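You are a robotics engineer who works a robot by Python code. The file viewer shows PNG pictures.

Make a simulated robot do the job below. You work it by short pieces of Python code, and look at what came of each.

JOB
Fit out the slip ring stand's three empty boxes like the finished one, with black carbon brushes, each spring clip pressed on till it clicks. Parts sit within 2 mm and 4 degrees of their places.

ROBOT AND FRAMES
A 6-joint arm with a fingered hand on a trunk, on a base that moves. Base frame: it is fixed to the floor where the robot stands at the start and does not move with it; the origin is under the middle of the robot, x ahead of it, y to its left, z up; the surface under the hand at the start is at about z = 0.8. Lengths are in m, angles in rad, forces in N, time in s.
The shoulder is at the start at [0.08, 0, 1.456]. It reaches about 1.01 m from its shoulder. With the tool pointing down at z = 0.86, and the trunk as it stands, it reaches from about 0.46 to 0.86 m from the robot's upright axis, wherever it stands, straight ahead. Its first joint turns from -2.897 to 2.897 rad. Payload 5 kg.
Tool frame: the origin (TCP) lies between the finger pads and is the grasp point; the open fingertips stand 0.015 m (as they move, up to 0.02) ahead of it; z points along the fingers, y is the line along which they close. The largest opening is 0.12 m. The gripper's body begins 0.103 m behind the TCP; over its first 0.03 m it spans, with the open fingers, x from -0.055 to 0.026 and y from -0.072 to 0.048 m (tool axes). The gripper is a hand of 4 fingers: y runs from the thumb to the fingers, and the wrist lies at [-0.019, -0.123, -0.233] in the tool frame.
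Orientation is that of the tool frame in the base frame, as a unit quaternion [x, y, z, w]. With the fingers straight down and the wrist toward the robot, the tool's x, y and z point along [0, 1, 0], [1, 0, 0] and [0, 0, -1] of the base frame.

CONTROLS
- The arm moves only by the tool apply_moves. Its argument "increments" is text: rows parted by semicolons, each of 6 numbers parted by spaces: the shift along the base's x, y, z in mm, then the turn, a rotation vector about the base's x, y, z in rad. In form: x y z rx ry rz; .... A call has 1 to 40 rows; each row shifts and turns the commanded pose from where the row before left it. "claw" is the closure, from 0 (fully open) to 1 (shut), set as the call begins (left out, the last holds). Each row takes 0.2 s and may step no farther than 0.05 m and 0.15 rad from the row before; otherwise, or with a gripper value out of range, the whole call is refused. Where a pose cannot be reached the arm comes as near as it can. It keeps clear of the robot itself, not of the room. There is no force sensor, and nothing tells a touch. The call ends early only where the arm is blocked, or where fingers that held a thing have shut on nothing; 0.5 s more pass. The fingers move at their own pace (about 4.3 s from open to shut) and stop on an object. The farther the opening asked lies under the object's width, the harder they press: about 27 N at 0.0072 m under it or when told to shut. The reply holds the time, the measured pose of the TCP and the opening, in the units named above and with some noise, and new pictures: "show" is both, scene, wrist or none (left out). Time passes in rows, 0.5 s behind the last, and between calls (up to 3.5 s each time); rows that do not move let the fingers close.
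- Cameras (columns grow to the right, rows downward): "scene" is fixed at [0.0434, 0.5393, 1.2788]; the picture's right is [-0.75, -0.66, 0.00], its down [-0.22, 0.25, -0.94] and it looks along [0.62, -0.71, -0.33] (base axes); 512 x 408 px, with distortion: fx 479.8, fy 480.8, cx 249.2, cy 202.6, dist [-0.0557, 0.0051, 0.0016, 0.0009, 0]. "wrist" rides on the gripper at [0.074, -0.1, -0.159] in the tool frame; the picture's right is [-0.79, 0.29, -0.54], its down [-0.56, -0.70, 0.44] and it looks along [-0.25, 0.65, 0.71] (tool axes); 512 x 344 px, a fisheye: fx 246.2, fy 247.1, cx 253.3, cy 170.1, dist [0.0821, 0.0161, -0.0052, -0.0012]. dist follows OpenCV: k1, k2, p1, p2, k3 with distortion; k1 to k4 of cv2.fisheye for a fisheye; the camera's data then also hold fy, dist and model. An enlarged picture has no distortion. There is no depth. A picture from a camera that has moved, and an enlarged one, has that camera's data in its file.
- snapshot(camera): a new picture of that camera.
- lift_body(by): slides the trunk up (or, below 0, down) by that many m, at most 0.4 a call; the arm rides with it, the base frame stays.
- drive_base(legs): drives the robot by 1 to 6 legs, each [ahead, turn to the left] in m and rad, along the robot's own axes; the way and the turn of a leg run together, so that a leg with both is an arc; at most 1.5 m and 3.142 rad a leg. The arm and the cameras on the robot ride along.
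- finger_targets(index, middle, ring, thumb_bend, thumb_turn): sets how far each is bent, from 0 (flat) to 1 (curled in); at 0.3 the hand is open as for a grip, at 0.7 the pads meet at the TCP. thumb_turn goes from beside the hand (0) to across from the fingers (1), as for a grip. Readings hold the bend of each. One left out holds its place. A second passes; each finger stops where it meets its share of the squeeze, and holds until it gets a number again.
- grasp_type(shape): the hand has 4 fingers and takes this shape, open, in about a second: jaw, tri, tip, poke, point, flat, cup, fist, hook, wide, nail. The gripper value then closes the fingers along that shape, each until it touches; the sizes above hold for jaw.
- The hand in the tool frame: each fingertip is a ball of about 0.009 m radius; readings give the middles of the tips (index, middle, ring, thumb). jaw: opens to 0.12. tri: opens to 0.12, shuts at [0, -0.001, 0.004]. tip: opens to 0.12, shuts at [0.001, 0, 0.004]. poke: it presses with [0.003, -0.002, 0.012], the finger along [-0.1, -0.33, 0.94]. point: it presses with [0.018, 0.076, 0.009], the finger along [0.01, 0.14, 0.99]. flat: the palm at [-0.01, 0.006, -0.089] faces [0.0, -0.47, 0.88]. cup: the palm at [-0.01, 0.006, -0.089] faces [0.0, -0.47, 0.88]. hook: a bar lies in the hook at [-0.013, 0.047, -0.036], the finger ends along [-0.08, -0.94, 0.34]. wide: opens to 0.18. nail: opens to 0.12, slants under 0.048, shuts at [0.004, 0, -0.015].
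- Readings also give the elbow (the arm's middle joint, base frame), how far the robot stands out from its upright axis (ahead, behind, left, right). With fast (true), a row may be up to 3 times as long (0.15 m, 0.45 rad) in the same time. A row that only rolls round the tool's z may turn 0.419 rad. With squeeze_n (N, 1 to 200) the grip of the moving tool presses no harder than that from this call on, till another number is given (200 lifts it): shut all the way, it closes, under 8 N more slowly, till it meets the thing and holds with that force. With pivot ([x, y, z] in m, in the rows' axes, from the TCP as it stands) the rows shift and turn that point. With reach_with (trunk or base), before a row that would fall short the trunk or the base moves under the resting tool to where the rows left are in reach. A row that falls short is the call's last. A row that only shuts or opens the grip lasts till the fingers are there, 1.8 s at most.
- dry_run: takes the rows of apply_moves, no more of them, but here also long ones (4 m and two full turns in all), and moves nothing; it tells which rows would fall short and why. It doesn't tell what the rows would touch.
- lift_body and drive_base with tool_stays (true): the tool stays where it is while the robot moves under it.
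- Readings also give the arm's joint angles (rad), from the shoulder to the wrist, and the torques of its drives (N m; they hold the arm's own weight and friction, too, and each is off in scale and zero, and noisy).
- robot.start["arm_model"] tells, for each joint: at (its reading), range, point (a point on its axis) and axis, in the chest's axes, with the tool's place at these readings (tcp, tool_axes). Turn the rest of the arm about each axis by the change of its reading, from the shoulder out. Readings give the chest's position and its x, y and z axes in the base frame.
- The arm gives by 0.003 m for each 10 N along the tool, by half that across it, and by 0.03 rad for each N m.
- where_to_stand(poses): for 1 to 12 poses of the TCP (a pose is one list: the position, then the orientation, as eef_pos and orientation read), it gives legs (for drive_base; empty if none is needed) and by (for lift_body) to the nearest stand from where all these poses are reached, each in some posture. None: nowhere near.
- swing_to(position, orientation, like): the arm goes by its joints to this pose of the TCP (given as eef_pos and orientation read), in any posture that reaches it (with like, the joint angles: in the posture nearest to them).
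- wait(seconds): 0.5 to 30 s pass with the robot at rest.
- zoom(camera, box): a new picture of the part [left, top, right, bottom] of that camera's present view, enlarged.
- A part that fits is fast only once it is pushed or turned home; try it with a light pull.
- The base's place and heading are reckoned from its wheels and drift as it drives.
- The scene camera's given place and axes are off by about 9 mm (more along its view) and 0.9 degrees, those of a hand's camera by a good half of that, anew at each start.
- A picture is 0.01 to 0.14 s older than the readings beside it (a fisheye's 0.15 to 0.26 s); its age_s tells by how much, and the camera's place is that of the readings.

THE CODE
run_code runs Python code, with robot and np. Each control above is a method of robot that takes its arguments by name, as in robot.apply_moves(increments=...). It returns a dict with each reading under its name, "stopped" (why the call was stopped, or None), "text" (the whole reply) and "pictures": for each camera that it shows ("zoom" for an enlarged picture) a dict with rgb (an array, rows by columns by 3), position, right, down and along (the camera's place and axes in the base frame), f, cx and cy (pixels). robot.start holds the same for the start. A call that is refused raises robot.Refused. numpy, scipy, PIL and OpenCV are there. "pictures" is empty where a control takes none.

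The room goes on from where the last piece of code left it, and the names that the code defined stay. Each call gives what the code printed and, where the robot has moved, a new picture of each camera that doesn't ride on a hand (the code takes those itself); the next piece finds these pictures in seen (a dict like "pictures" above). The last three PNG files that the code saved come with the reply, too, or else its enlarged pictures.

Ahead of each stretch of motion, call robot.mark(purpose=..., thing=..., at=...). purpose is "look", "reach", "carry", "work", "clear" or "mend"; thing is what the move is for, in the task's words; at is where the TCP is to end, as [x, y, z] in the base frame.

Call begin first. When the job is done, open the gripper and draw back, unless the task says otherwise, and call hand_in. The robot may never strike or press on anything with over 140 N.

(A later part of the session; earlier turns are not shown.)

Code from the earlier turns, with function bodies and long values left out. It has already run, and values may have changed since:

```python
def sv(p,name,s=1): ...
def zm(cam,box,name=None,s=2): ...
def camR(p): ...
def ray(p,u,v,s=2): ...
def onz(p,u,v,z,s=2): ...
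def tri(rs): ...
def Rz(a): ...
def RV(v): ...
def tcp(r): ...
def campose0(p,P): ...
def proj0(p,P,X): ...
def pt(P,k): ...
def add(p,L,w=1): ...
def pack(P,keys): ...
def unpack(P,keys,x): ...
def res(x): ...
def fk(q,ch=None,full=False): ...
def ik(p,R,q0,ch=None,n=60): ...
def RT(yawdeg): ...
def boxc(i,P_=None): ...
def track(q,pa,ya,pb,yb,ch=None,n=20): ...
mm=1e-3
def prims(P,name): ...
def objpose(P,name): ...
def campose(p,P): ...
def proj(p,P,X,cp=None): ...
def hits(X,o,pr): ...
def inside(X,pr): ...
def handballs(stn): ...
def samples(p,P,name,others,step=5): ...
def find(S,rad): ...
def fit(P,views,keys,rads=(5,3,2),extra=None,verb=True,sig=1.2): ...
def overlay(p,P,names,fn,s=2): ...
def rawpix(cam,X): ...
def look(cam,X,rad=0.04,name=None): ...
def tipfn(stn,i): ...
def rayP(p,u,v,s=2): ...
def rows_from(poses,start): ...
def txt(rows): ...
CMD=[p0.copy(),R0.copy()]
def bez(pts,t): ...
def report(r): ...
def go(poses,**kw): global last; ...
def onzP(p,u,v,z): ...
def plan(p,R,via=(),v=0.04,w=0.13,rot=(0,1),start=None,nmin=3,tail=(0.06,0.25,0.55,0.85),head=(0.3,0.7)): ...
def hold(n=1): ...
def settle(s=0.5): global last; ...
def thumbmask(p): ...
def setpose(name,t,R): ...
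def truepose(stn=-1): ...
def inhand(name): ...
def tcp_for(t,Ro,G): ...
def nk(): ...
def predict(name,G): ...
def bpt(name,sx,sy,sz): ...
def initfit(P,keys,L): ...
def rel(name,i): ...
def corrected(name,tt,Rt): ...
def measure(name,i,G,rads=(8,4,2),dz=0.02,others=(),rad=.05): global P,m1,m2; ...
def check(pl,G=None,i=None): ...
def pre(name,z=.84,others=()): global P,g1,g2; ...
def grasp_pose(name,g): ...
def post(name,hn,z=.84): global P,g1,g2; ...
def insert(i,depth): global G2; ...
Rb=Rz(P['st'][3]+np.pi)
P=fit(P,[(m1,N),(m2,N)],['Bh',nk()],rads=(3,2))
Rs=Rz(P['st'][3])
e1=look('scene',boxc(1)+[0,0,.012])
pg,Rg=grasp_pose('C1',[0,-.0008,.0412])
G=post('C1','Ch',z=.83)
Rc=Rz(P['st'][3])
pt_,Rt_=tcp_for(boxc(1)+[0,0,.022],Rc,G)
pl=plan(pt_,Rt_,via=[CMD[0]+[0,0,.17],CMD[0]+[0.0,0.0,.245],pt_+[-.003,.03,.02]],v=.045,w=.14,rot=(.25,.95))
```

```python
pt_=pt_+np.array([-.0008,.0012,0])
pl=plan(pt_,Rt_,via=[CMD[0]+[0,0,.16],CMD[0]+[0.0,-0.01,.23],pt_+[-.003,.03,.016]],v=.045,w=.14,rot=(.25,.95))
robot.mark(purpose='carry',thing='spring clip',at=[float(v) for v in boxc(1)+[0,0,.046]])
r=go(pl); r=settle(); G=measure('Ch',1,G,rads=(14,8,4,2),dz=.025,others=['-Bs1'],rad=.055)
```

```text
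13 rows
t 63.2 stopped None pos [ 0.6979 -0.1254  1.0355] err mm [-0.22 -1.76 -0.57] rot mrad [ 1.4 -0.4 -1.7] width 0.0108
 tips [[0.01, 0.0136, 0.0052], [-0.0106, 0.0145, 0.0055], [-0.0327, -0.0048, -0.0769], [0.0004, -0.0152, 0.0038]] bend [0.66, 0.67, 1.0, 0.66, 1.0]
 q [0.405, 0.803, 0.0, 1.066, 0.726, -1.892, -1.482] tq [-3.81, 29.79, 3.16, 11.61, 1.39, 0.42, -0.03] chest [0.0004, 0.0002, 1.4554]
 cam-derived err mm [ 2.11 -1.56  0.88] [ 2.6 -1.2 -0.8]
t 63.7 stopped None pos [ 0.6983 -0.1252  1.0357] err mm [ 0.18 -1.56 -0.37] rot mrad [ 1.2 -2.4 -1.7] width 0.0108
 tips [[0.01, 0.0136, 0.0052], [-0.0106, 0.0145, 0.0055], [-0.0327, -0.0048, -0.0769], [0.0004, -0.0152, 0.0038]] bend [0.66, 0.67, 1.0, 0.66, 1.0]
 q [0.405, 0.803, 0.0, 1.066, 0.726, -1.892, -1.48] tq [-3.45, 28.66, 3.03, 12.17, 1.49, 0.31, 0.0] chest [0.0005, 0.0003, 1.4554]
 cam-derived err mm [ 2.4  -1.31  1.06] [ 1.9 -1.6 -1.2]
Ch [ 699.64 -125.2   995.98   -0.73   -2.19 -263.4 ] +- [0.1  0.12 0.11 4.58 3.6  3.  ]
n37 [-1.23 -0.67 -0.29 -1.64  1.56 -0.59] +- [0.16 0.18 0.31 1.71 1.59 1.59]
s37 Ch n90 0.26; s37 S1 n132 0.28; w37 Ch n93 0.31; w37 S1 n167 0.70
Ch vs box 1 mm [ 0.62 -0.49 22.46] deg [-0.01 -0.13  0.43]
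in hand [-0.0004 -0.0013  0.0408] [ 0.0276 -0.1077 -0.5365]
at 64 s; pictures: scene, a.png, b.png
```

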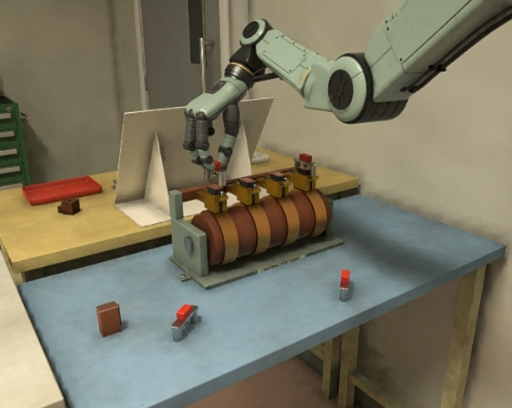

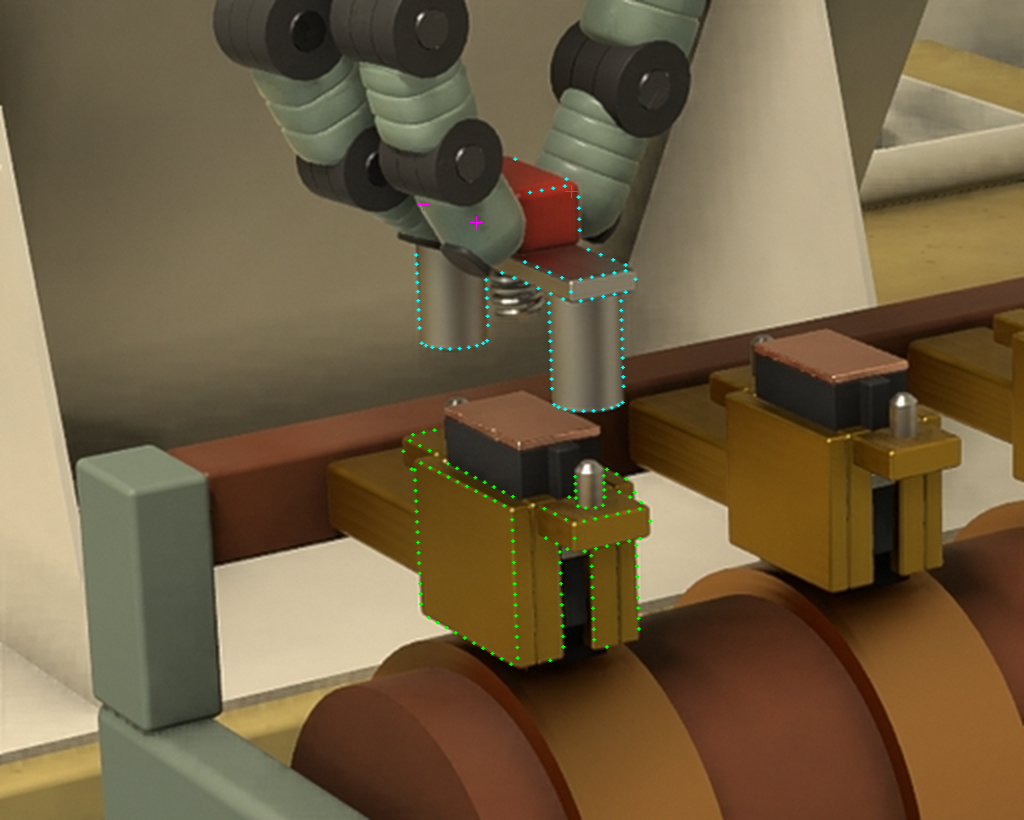

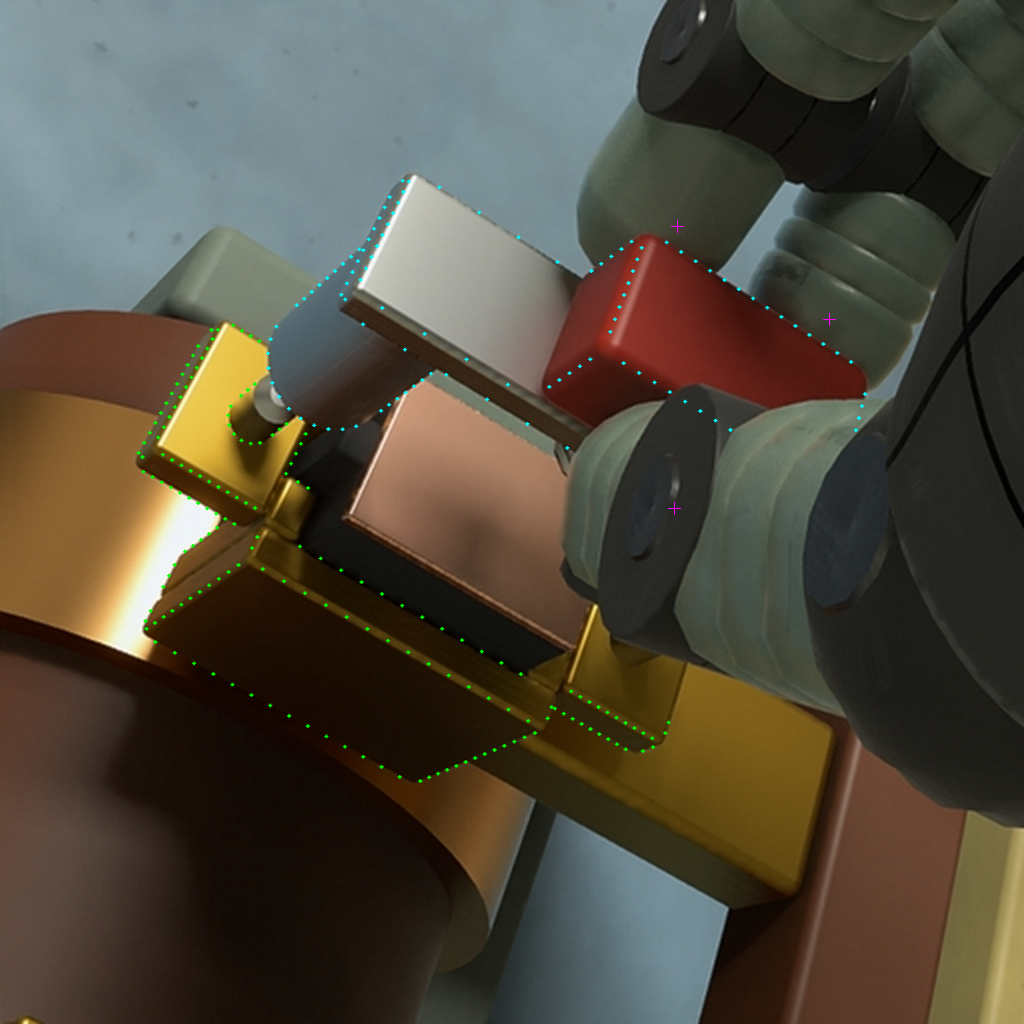

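```python
pl=plan(*corrected('Ch',boxc(1)+Rs@np.array([-.0002,0,.0115]),Rc),v=.006,tail=(.1,.4,.8),head=(.7,)); r=go(pl+[pl[-1]]*2); G=measure('Ch',1,G,others=['-Bs1'],rad=.055)
```

```text
6 rows
t 65.0 stopped None pos [ 0.6974 -0.1243  1.0255] err mm [-0.15 -1.33  0.39] rot mrad [ 0.7 -2.4 -4.4] width 0.0108
 tips [[0.01, 0.0136, 0.0052], [-0.0106, 0.0145, 0.0055], [-0.0327, -0.0048, -0.0769], [0.0004, -0.0152, 0.0038]] bend [0.66, 0.67, 1.0, 0.66, 1.0]
 q [0.407, 0.792, 0.0, 1.052, 0.721, -1.869, -1.491] tq [-3.51, 29.05, 3.35, 12.42, 1.51, 0.18, -0.07] chest [0.0005, 0.0002, 1.4554]
 cam-derived err mm [-0.18 -1.58  0.34] [-0.1 -3.  -2.8]
Ch [ 699.2  -125.4   984.81   -3.35   -1.66 -271.64] +- [0.11 0.14 0.12 4.84 3.85 3.54]
n38 [ 1.37 -1.27  0.42 -2.27 -0.07 -0.4 ] +- [0.16 0.17 0.32 1.78 1.7  1.72]
s38 Ch n87 0.26; s38 S1 n131 0.28; w38 Ch n98 0.31; w38 S1 n136 0.59
Ch vs box 1 mm [ 0.25 -0.8  11.3 ] deg [-0.16 -0.14 -0.04]
in hand [-0.0004 -0.0012  0.041 ] [ 0.0566  0.0666 -0.0363]
at 65 s; pictures: scene, a.png, b.png
```

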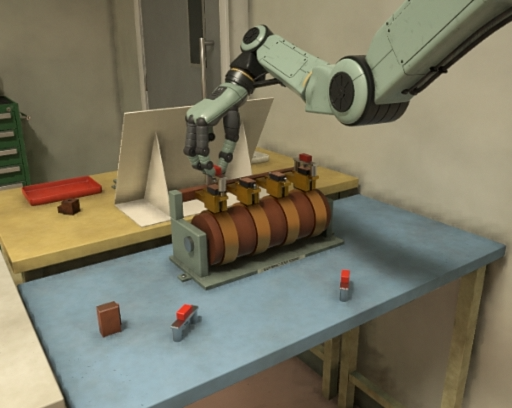

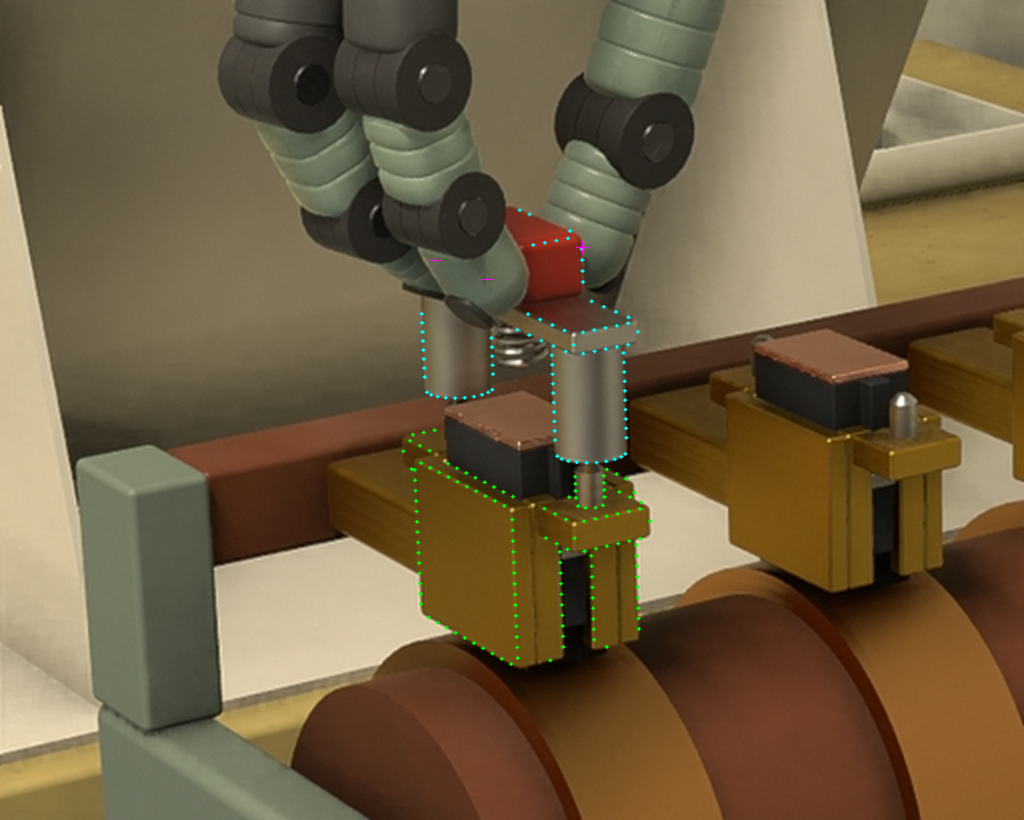

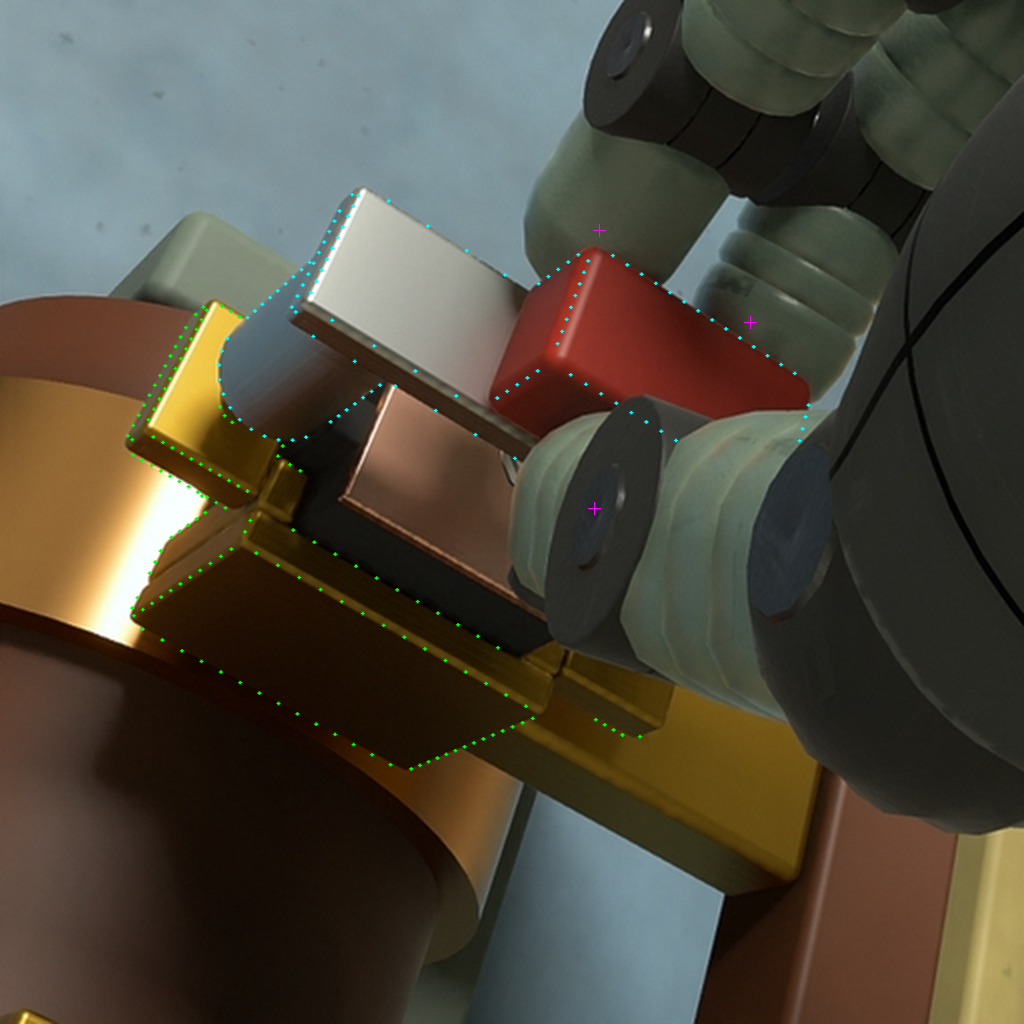

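```python
pa=CMD[0]+Rs@np.array([-.0004,.0006,0]); Ra=CMD[1].copy()
r=go([(pa-[0,0,z*mm],Ra) for z in (0.5,1.6,3,4.8,6.5,7.3,7.3)]); G2=measure('Ch',1,G,others=['-Bs1'],rad=.055)
```

```text
7 rows
t 66.5 stopped None pos [ 0.697  -0.1236  1.0161] err mm [-0.33 -1.32 -1.71] rot mrad [ 0.7 -2.4 -4.4] width 0.0108
 tips [[0.01, 0.0136, 0.0052], [-0.0106, 0.0145, 0.0055], [-0.0327, -0.0048, -0.0769], [0.0004, -0.0152, 0.0038]] bend [0.66, 0.67, 1.0, 0.66, 1.0]
 q [0.405, 0.785, 0.0, 1.042, 0.717, -1.855, -1.501] tq [-3.78, 29.09, 3.37, 12.28, 1.43, 0.19, -0.05] chest [0.0006, 0.0002, 1.4554]
 cam-derived err mm [ 0.02 -2.33 -1.58] [-0.3 -2.  -2.2]
Ch [ 698.99 -124.37  976.56   -8.19   -8.27 -277.52] +- [0.12 0.15 0.14 5.26 4.38 3.59]
n39 [ 1.23  0.32  0.87  0.76 -1.21 -0.55] +- [0.17 0.17 0.35 1.85 1.76 1.83]
s39 Ch n78 0.32; s39 S1 n118 0.30; w39 Ch n96 0.38; w39 S1 n123 0.80
Ch vs box 1 mm [-0.23  0.14  3.05] deg [-0.32 -0.58 -0.38]
in hand [-0.0006 -0.0018  0.0405] [ 0.3218 -0.4958  0.3446]
at 67 s; pictures: scene, a.png, b.png
```

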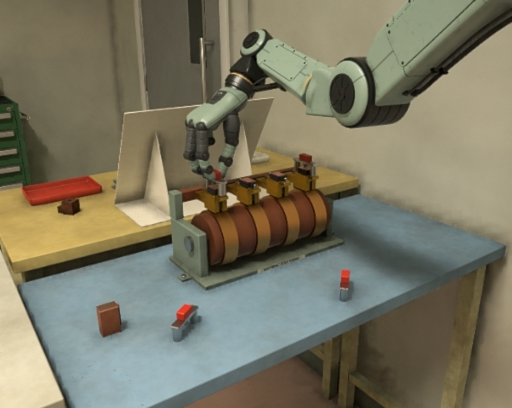

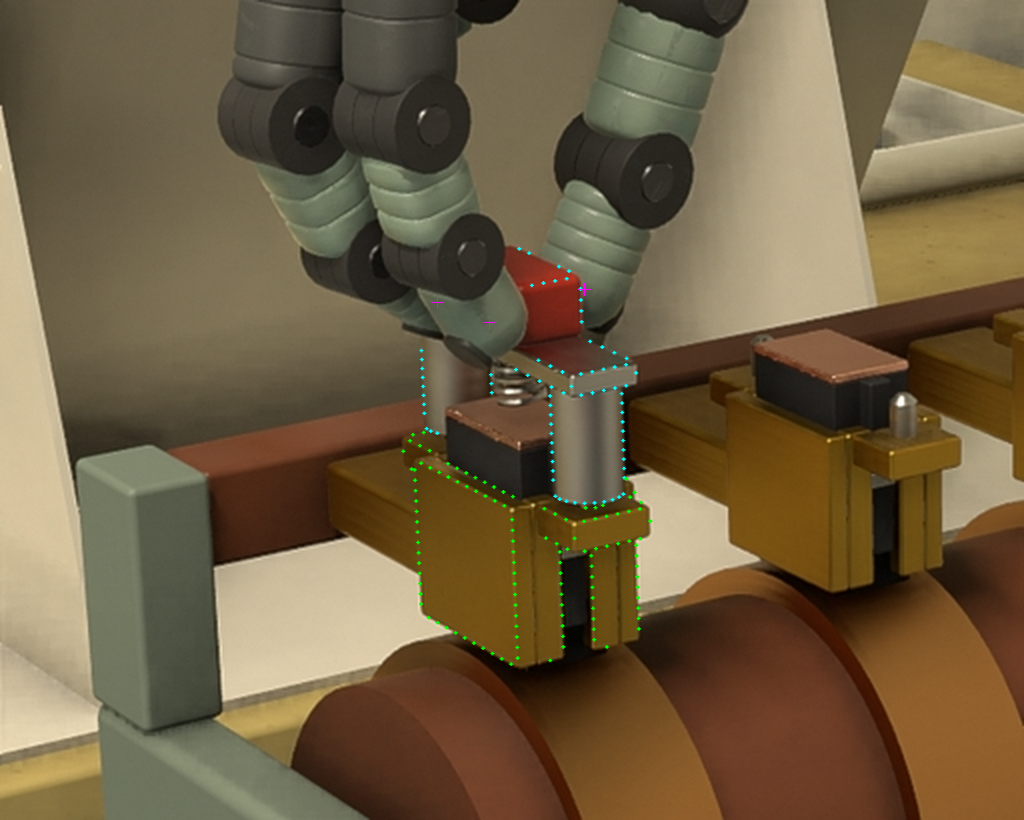

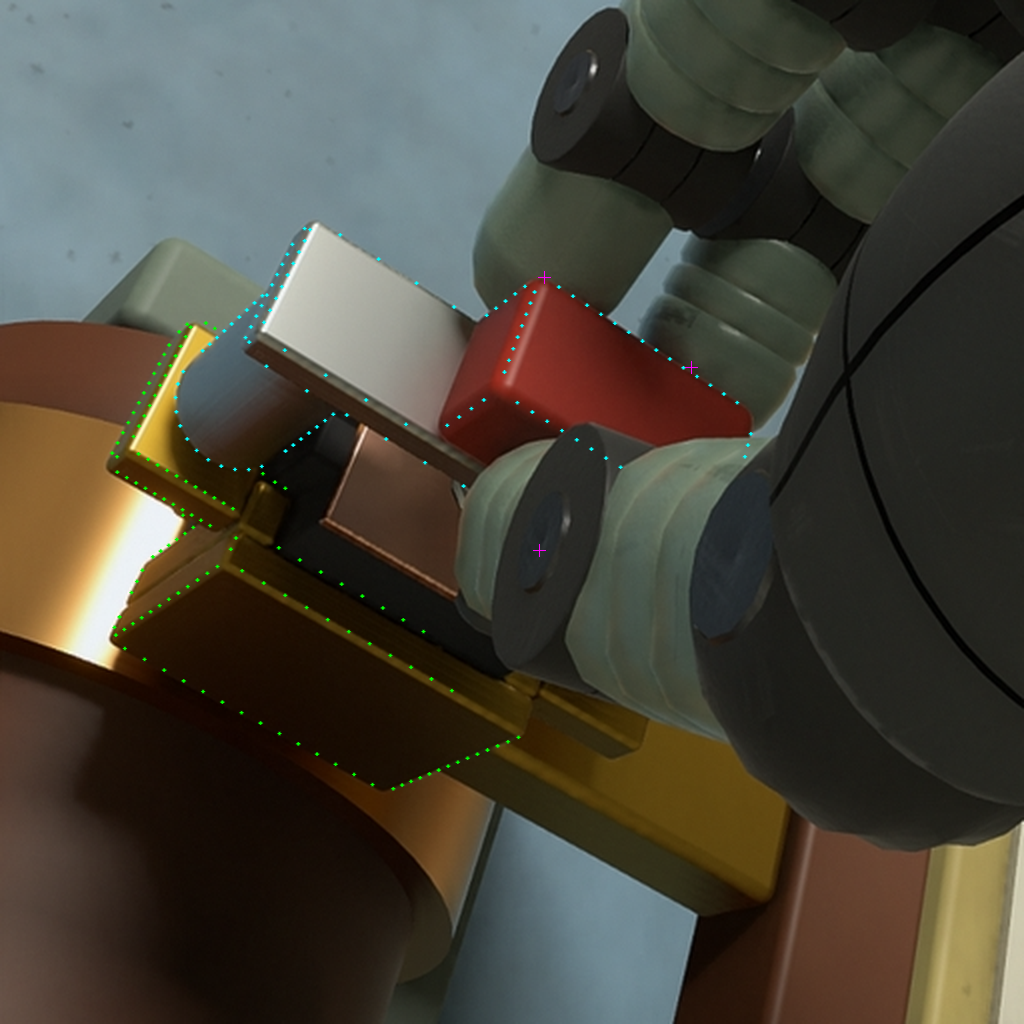

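```python
zhome=CMD[0][2]-0.0033; pa=CMD[0].copy()
robot.mark(purpose='work',thing='spring clip',at=[float(pa[0]),float(pa[1]),float(zhome)])
def zrows(zs): return [(np.r_[pa[:2],zhome+z*mm],Ra) for z in zs]
r=go(zrows([1.5,-.5,-2.5,-4.5,-6,-7,-7])); G2=measure('Ch',1,G,others=['-Bs1'],rad=.055,rads=(12,6,3,2))
```

```text
7 rows
t 68.0 stopped None pos [ 0.6979 -0.1235  1.0135] err mm [ 0.57 -1.22  5.99] rot mrad [ 0.2 -6.4 -2.2] width 0.0108
 tips [[0.01, 0.0136, 0.0052], [-0.0104, 0.0142, 0.0039], [-0.0327, -0.0048, -0.0769], [0.0004, -0.0152, 0.0038]] bend [0.67, 0.67, 1.0, 0.66, 1.0]
 q [0.403, 0.785, 0.0, 1.03, 0.716, -1.841, -1.513] tq [-4.35, 22.43, 2.63, 9.54, 0.5, 0.24, -0.12] chest [-0.0009, -0.0015, 1.4553]
 cam-derived err mm [ 1.35 -2.81  6.85] [-0.8 -6.7 -3.2]
Ch [ 699.09 -124.67  973.62   -5.1     5.53 -278.35] +- [0.12 0.17 0.13 5.63 4.37 4.03]
n40 [ 0.3   0.15 -0.08  0.07 -0.06 -0.32] +- [0.16 0.17 0.34 1.77 1.69 1.71]
s40 Ch n79 0.38; s40 S1 n113 0.30; w40 Ch n97 0.26; w40 S1 n120 0.32
Ch vs box 1 mm [-0.05 -0.13  0.11] deg [-0.37  0.23 -0.43]
in hand [-0.     -0.0016  0.0406] [0.3563 0.5305 0.3914]
at 68 s; pictures: scene, a.png, b.png
```

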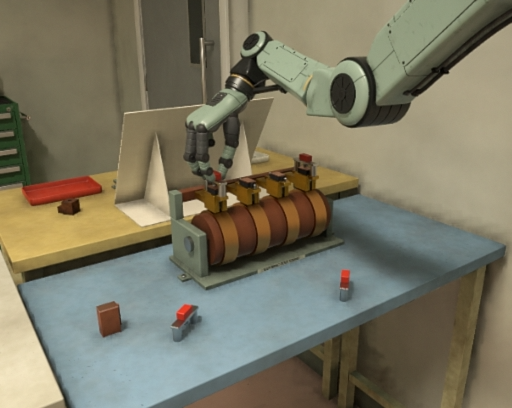

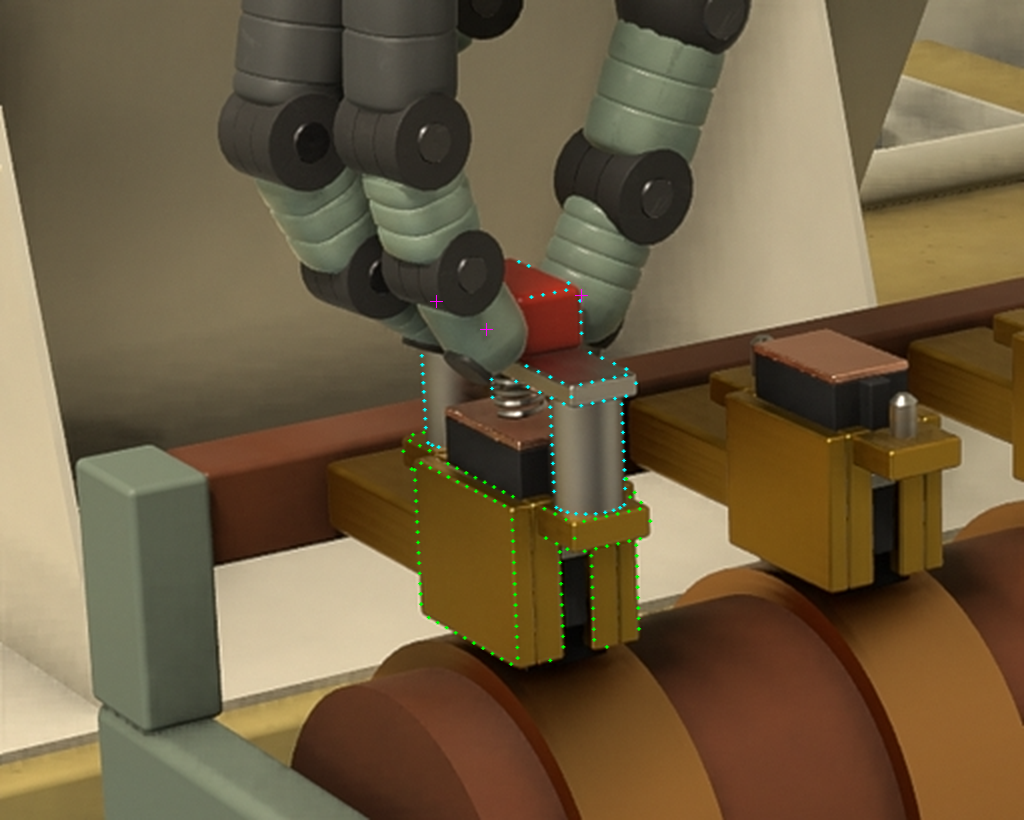

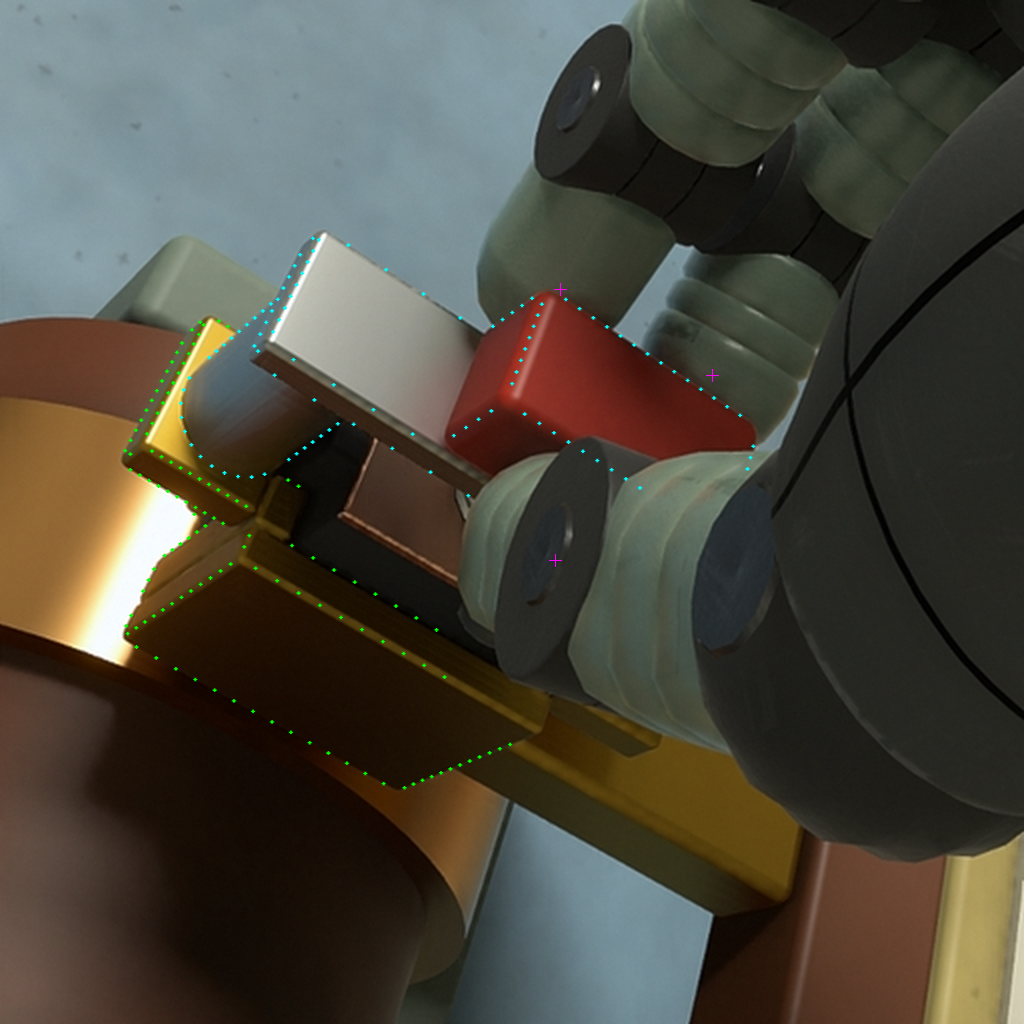

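```python
r=go(zrows([-4,-.5,2,3.5,3.5,3.5])); G2=measure('Ch',1,G,others=['-Bs1'],rad=.055,rads=(12,6,3,2))
```

```text
6 rows
t 69.3 stopped None pos [ 0.6981 -0.124   1.015 ] err mm [ 0.77 -1.72 -3.01] rot mrad [ 3.3  1.3 -4.3] width 0.0107
 tips [[0.01, 0.0136, 0.0052], [-0.0109, 0.0128, 0.0048], [-0.0327, -0.0048, -0.0769], [0.0004, -0.0152, 0.0038]] bend [0.66, 0.67, 1.0, 0.66, 1.0]
 q [0.403, 0.784, 0.0, 1.04, 0.716, -1.854, -1.503] tq [-4.62, 32.55, 2.82, 13.93, 2.79, -0.07, 0.07] chest [0.0007, -0.0004, 1.4558]
 cam-derived err mm [ 2.52 -2.16 -3.69] [ 0.1  0.4 -4.1]
Ch [ 699.15 -124.67  973.58   -0.49    3.52 -278.84] +- [0.12 0.17 0.14 5.67 4.52 4.03]
n41 [-0.74 -0.31  0.32 -0.62  0.47 -0.47] +- [0.15 0.17 0.33 1.78 1.7  1.72]
s41 Ch n77 0.42; s41 S1 n115 0.29; w41 Ch n94 0.26; w41 S1 n121 0.37
Ch vs box 1 mm [ 0.01 -0.11  0.06] deg [-0.08  0.19 -0.45]
in hand [-0.0003 -0.0017  0.041 ] [-0.0359  0.0652  0.3377]
at 69 s; pictures: scene, a.png, b.png
```

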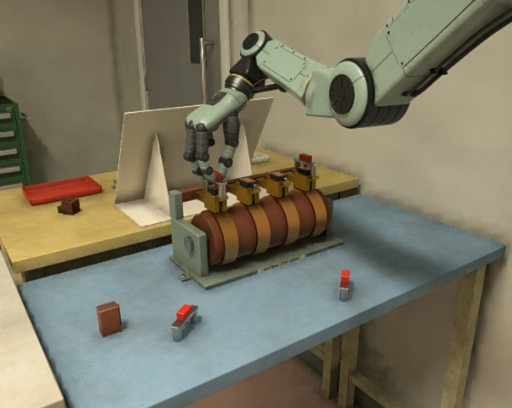

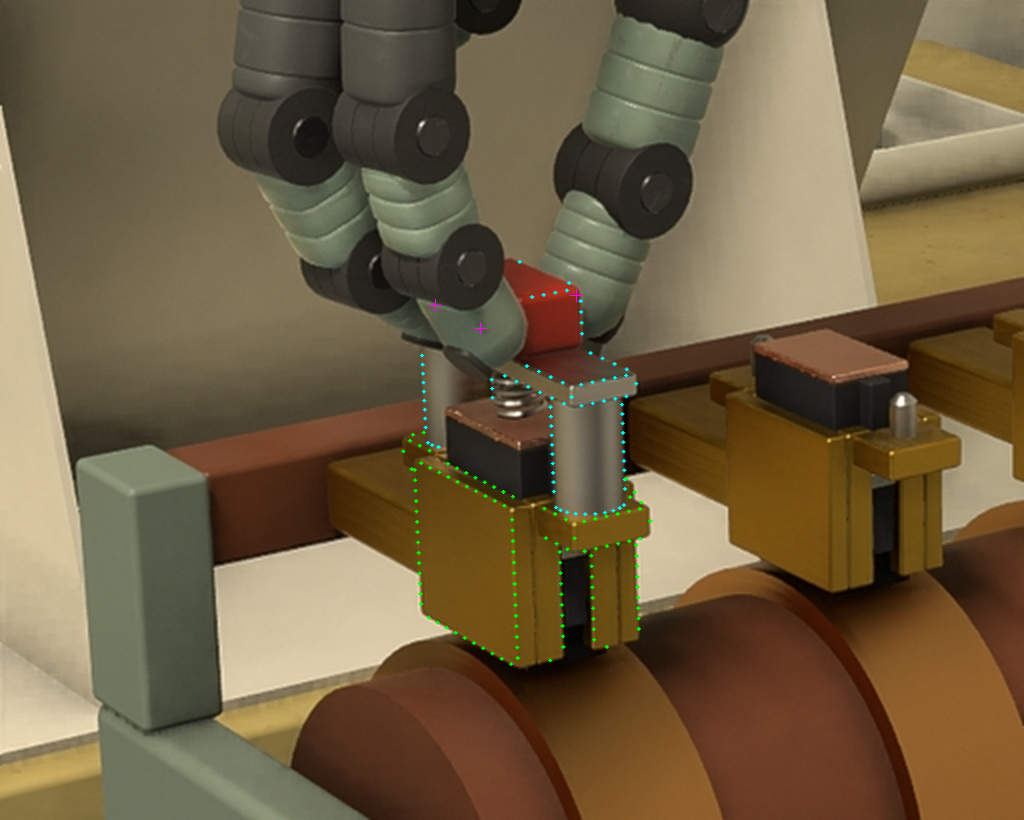

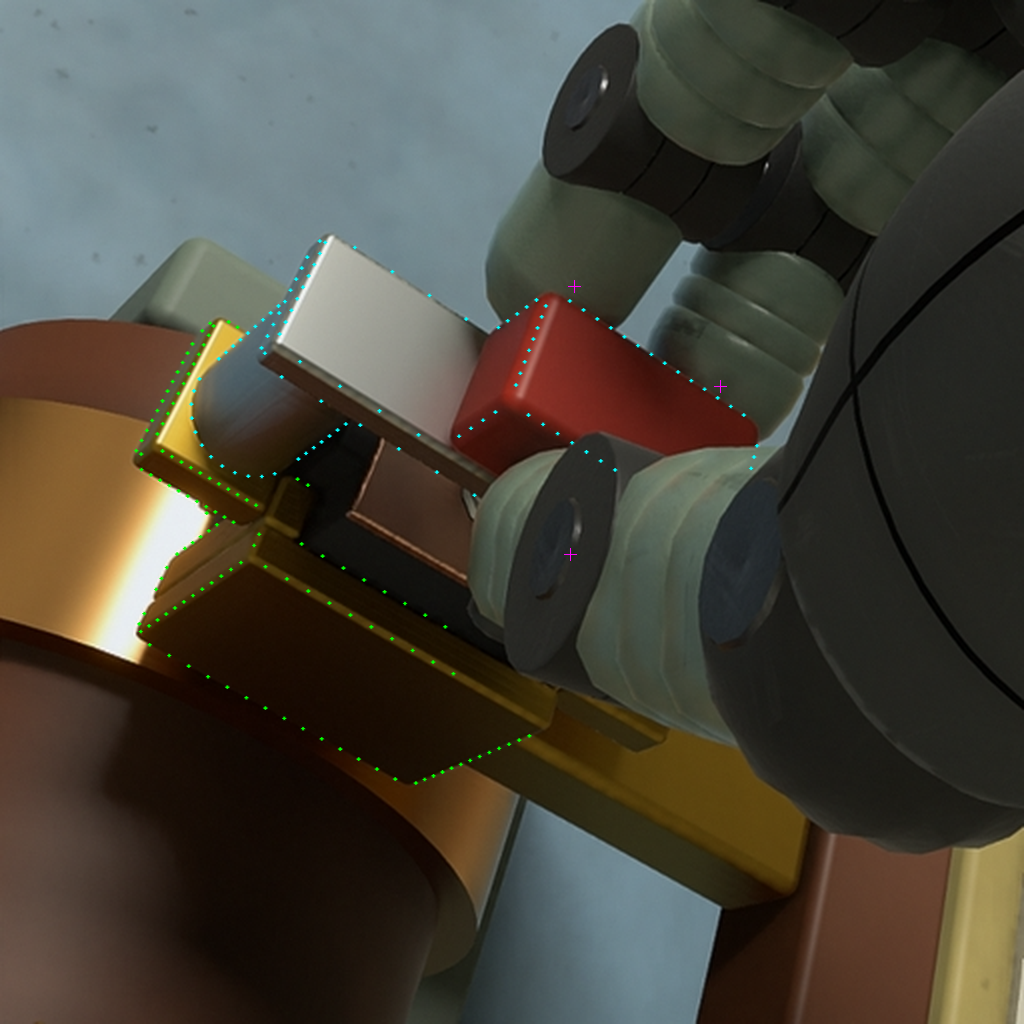

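```python
P['Cs1']=P['Ch'].copy()
robot.mark(purpose='clear',thing='spring clip',at=[float(pa[0]),float(pa[1]),float(zhome)])
r=go(zrows([1,1,1]),claw=0.73)
Rg=RT(np.degrees(P['C2'][2])+90); pg=np.r_[P['C2'][:2],.868]+Rg@np.array([.0012,0.0005,0])
pl=plan(pg,Rg,via=[CMD[0]+[0,0,.08],CMD[0]+[-.04,0.02,.05],pg+[0,-.03,.16],pg+[0,0,.07]],v=.042,rot=(.12,.9)); check(pl,None,1)
```

```text
3 rows
t 70.4 stopped None pos [ 0.6983 -0.1224  1.0153] err mm [ 0.97 -0.12 -0.21] rot mrad [-1.5 -4.1 -4.4] width 0.0251
 tips [[0.0112, 0.0222, 0.0052], [-0.0115, 0.0221, 0.0055], [-0.0324, -0.006, -0.0736], [0.0004, -0.0241, 0.0031]] bend [0.61, 0.61, 1.0, 0.6, 1.0]
 q [0.403, 0.785, 0.0, 1.038, 0.717, -1.852, -1.504] tq [-3.87, 29.18, 3.17, 11.82, 1.31, 0.23, -0.1] chest [0.0008, -0.0005, 1.4557]
 cam-derived err mm [ 1.06 -2.12  0.29] [-0.8 -2.1 -2.4]
[ 0.6969 -0.122   1.0274] 75 [-0.003   0.0025  0.0389] [ 1.064 -1.878 -1.484] 0.0
[ 0.6896 -0.1158  1.0528] 74 [-0.0117  0.0066  0.0643] [ 1.163 -1.938 -1.417] 0.0
[ 0.6686 -0.0907  1.0595] 68 [-0.0385  0.0251  0.071 ] [ 1.393 -1.948 -1.234] 0.0
[ 0.6528 -0.0677  1.0528] 61 [-0.0599  0.0429  0.0643] [ 1.555 -1.912 -1.086] 0.0
[ 0.6387 -0.0451  1.0425] 54 [-0.0795  0.0608  0.054 ] [ 1.686 -1.861 -0.954] 0.0
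[ 0.6258 -0.0225  1.0293] 47 [-0.098   0.0791  0.0408] [ 1.793 -1.798 -0.829] 0.0
[0.6138 0.0002 1.0133] 40 [-0.1156  0.0976  0.0248] [ 1.877 -1.723 -0.705] 0.0
[0.6028 0.0228 0.9935] 33 [-0.1323  0.1164  0.005 ] [ 1.935 -1.635 -0.577] 0.0
[0.5927 0.0458 0.9674] 26 [-0.1482  0.1358 -0.0211] [ 1.96  -1.527 -0.437] 0.0
[0.5853 0.0655 0.9338] 20 [-0.1606  0.1526 -0.0547] [ 1.936 -1.408 -0.313] 0.0
[0.5824 0.0756 0.9019] 19 [-0.1661  0.1616 -0.0866] [ 1.878 -1.309 -0.273] 0.0
[0.5819 0.0785 0.8803] 19 [-0.1674  0.1642 -0.1082] [ 1.827 -1.246 -0.277] 0.0
[0.5818 0.0788 0.8704] 19 [-0.1675  0.1646 -0.1181] [ 1.803 -1.218 -0.281] 0.0
[0.5818 0.0788 0.868 ] 19 [-0.1675  0.1646 -0.1205] [ 1.797 -1.211 -0.282] 0.0
every row is in reach
at 70 s; pictures: scene
```

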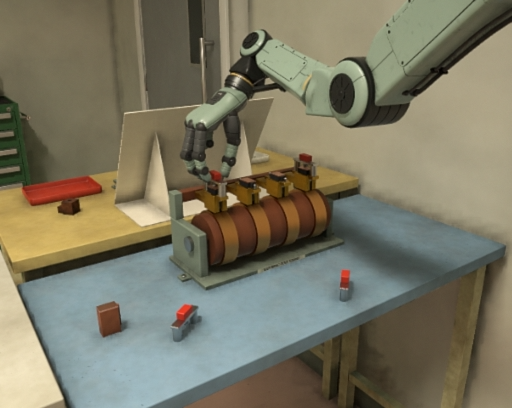

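```python
robot.mark(purpose='reach',thing='spring clip',at=[float(pg[0]),float(pg[1]),0.841])
r=go(pl); pre('C2',z=.835)
```

```text
14 rows
t 73.6 stopped None pos [0.5827 0.0783 0.8668] err mm [ 0.88 -0.55 -1.2 ] rot mrad [-1.6  1.2  1.9] width 0.0323
 tips [[0.0108, 0.0243, 0.0045], [-0.0111, 0.0264, 0.0052], [-0.0331, -0.0078, -0.0654], [-0.0002, -0.026, 0.0031]] bend [0.59, 0.59, 0.95, 0.59, 1.0]
 q [-0.052, 0.04, 0.0, 1.789, 0.175, -1.21, -0.284] tq [-3.54, 13.28, 2.85, 13.5, 0.48, 1.52, -0.13] chest [0.0008, -0.0005, 1.4556]
 cam-derived err mm [ 2.01 -1.31 -1.16] [-0.8  0.8  1. ]
C2 [  581.74    77.57 -1244.55] +- [0.11 0.11 2.65]
n43 [ 0.43  0.13  0.81 -0.77  0.15  0.31] +- [0.29 0.15 0.48 1.9  1.9  1.91]
s43 C2 n125 0.26; w43 C2 n94 0.83
change [ 0.0074  0.026  -0.0549]
true-cmd [ 2.44 -1.18 -0.36] in hand [ 0.0008 -0.0023  0.0675]
at 74 s; pictures: scene, a.png, b.png
```

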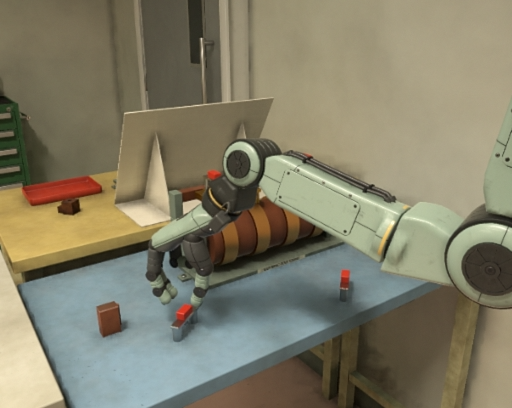

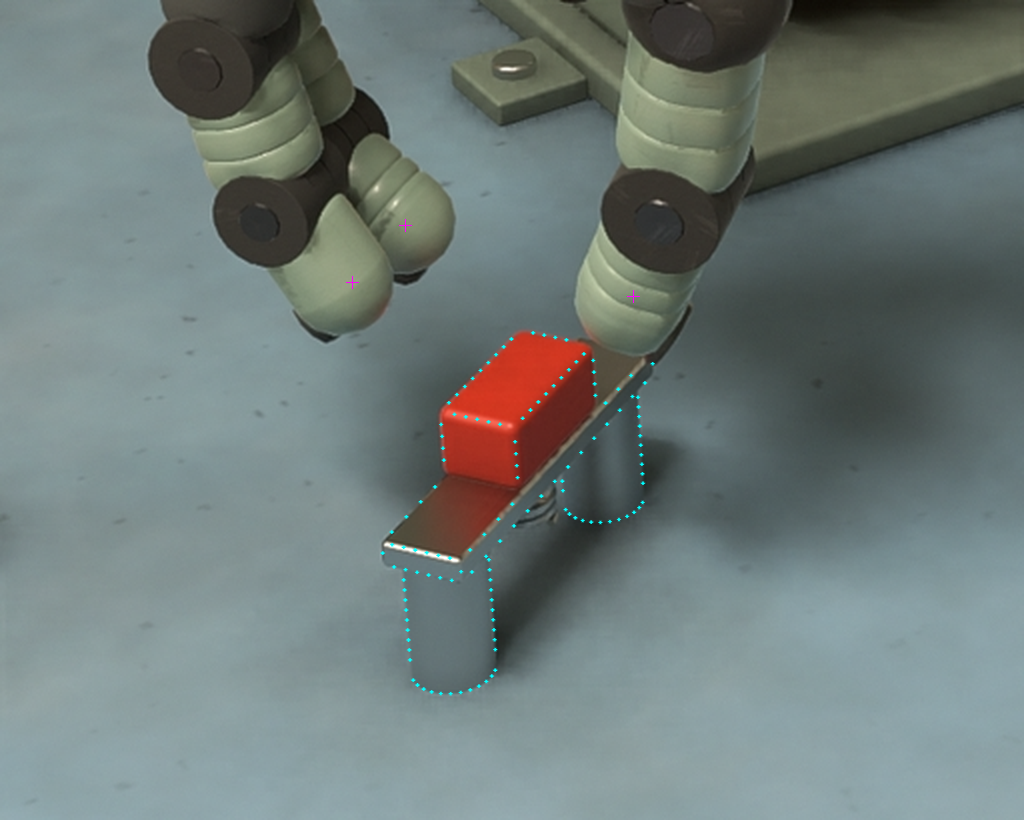

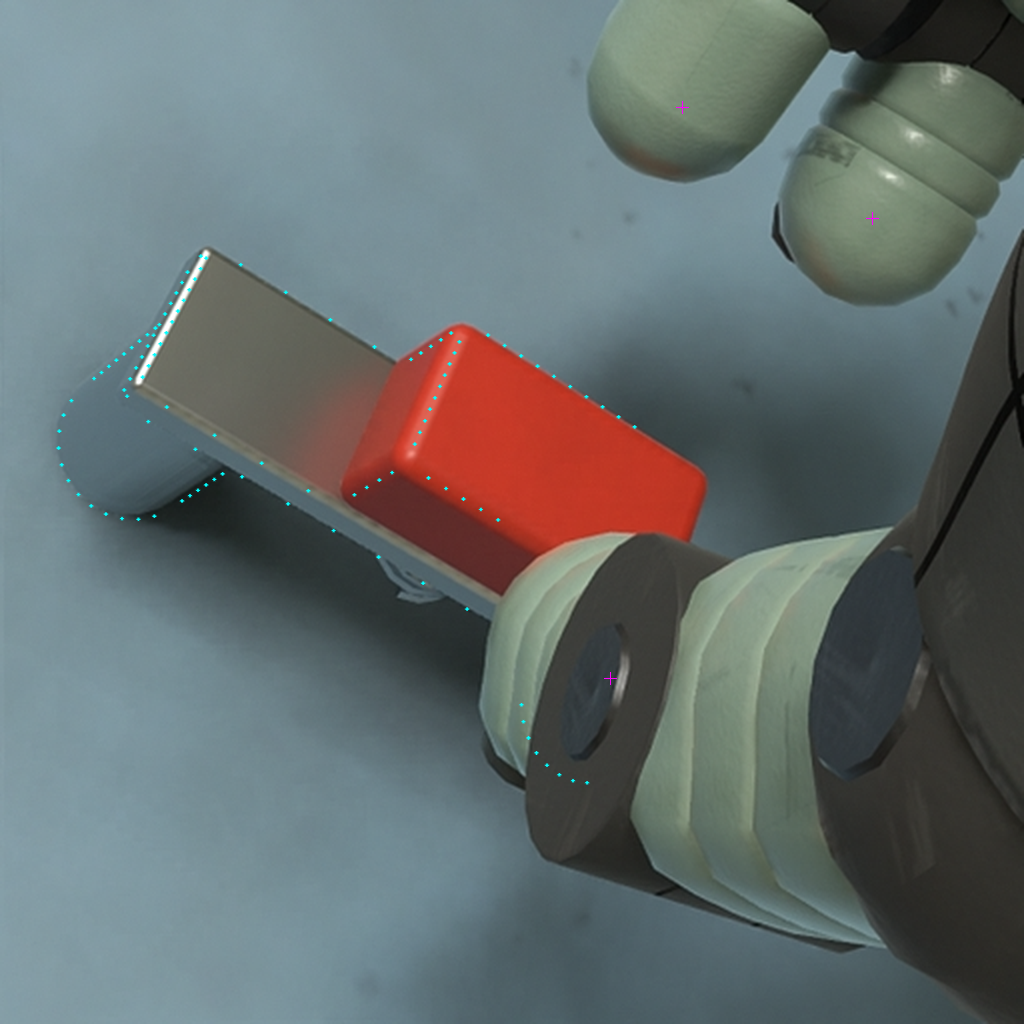

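```python
pg,Rg=grasp_pose('C2',[0,-.0008,.0412])
r=go(plan(pg,Rg,via=[pg+[0,0,.02]],v=.012,tail=(.25,.7),head=(.7,)))
r=go(hold(),claw=1.0,squeeze_n=18)
G=post('C2','Ch',z=.83)
pt_,Rt_=tcp_for(boxc(2)+[0,0,.017],Rc,G); pt_=pt_+np.array([-.0012,.0018,0])
pl=plan(pt_,Rt_,via=[CMD[0]+[0,0,.15],CMD[0]+[-0.01,-0.14,.215],pt_+[-.09,.03,.018],pt_+[-.006,0,.02]],v=.045,w=.14,rot=(.1,.9)); check(pl,G,2)
```

```text
3 rows
t 74.5 stopped None pos [0.5791 0.0767 0.841 ] err mm [-0.96 -2.31 -0.75] rot mrad [-0.5  2.8  2. ] width 0.0323
 tips [[0.0108, 0.0243, 0.0045], [-0.0111, 0.0264, 0.0052], [-0.0331, -0.0078, -0.0654], [-0.0002, -0.026, 0.0031]] bend [0.59, 0.59, 0.95, 0.59, 1.0]
 q [-0.052, 0.028, 0.0, 1.73, 0.18, -1.14, -0.3] tq [-3.54, 12.83, 3.25, 13.4, 0.43, 1.58, -0.08] chest [0.0009, -0.0005, 1.4556]
 cam-derived err mm [ 1.13 -1.76 -0.03] [-2.   3.   0.9]
1 rows
t 76.2 stopped None pos [0.5792 0.0768 0.8414] err mm [-0.86 -2.21 -0.35] rot mrad [-1.6  1.2  2. ] width 0.0106
 tips [[0.0118, 0.0114, 0.0051], [-0.0114, 0.013, 0.0041], [-0.0331, -0.008, -0.0725], [-0.0002, -0.0177, 0.0028]] bend [0.67, 0.68, 0.99, 0.65, 1.0]
 q [-0.052, 0.026, 0.0, 1.731, 0.182, -1.138, -0.3] tq [-3.55, 14.1, 2.94, 14.15, 0.41, 1.28, -0.1] chest [0.0008, -0.0005, 1.4557]
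 cam-derived err mm [ 1.25 -1.73  0.33] [-1.6  1.5  0.8]
Ch [  580.16    76.35   800.79    -5.46   -20.4  -1236.12] +- [0.46 0.39 0.41 3.08 4.79 3.41]
n45 [-0.74 -0.56 -0.25 -0.53  0.43  0.55] +- [0.39 0.37 0.38 1.89 1.96 1.92]
s45 Ch n89 0.33; w45 Ch n106 0.35
(array([-0.0002, -0.0004,  0.041 ]), array([[-0.9999,  0.0072,  0.0103],
       [ 0.007 ,  0.9998, -0.0201],
       [-0.0105, -0.02  , -0.9997]]))
[0.58   0.0786 0.8549] 19 [-0.1694  0.2436 -0.1596] [ 1.768 -1.174 -0.29 ] 0.0
[0.5798 0.074  0.8853] 19 [-0.1684  0.2391 -0.1293] [ 1.846 -1.263 -0.285] 0.0
[0.5792 0.0584 0.9262] 19 [-0.1648  0.2239 -0.0883] [ 1.941 -1.389 -0.305] 0.0
[0.579  0.0333 0.9621] 21 [-0.1583  0.1996 -0.0524] [ 2.003 -1.514 -0.383] 0.0
[0.5803 0.0008 0.9915] 26 [-0.1484  0.1686 -0.023 ] [ 2.02  -1.638 -0.506] 0.0
[ 0.584  -0.0365  1.0143] 33 [-0.1348  0.1335 -0.0003] [ 1.982 -1.757 -0.657] 0.0
[ 0.5906 -0.0723  1.0293] 41 [-0.119   0.1007  0.0147] [ 1.896 -1.852 -0.81 ] 0.0
[ 0.5996 -0.1042  1.0385] 49 [-0.1017  0.0723  0.0239] [ 1.779 -1.925 -0.96 ] 0.0
[ 0.6117 -0.1331  1.0438] 57 [-0.0824  0.0474  0.0293] [ 1.635 -1.978 -1.115] 0.0
[ 0.6279 -0.1599  1.046 ] 65 [-0.0596  0.0259  0.0315] [ 1.457 -2.007 -1.282] 0.0015
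[ 0.6481 -0.182   1.0447] 71 [-0.0341  0.0098  0.0302] [ 1.255 -2.007 -1.445] 0.0013
[ 0.6675 -0.1953  1.0397] 74 [-0.0119  0.0022  0.0252] [ 1.084 -1.97  -1.547] 0.0
[ 0.6759 -0.1986  1.0339] 74 [-0.0028  0.0013  0.0193] [ 1.016 -1.936 -1.573] 0.0
[ 0.6771 -0.1988  1.0315] 74 [-0.0016  0.0014  0.017 ] [ 1.004 -1.928 -1.579] 0.0
every row is in reach
at 76 s; pictures: scene, a.png, b.png
```

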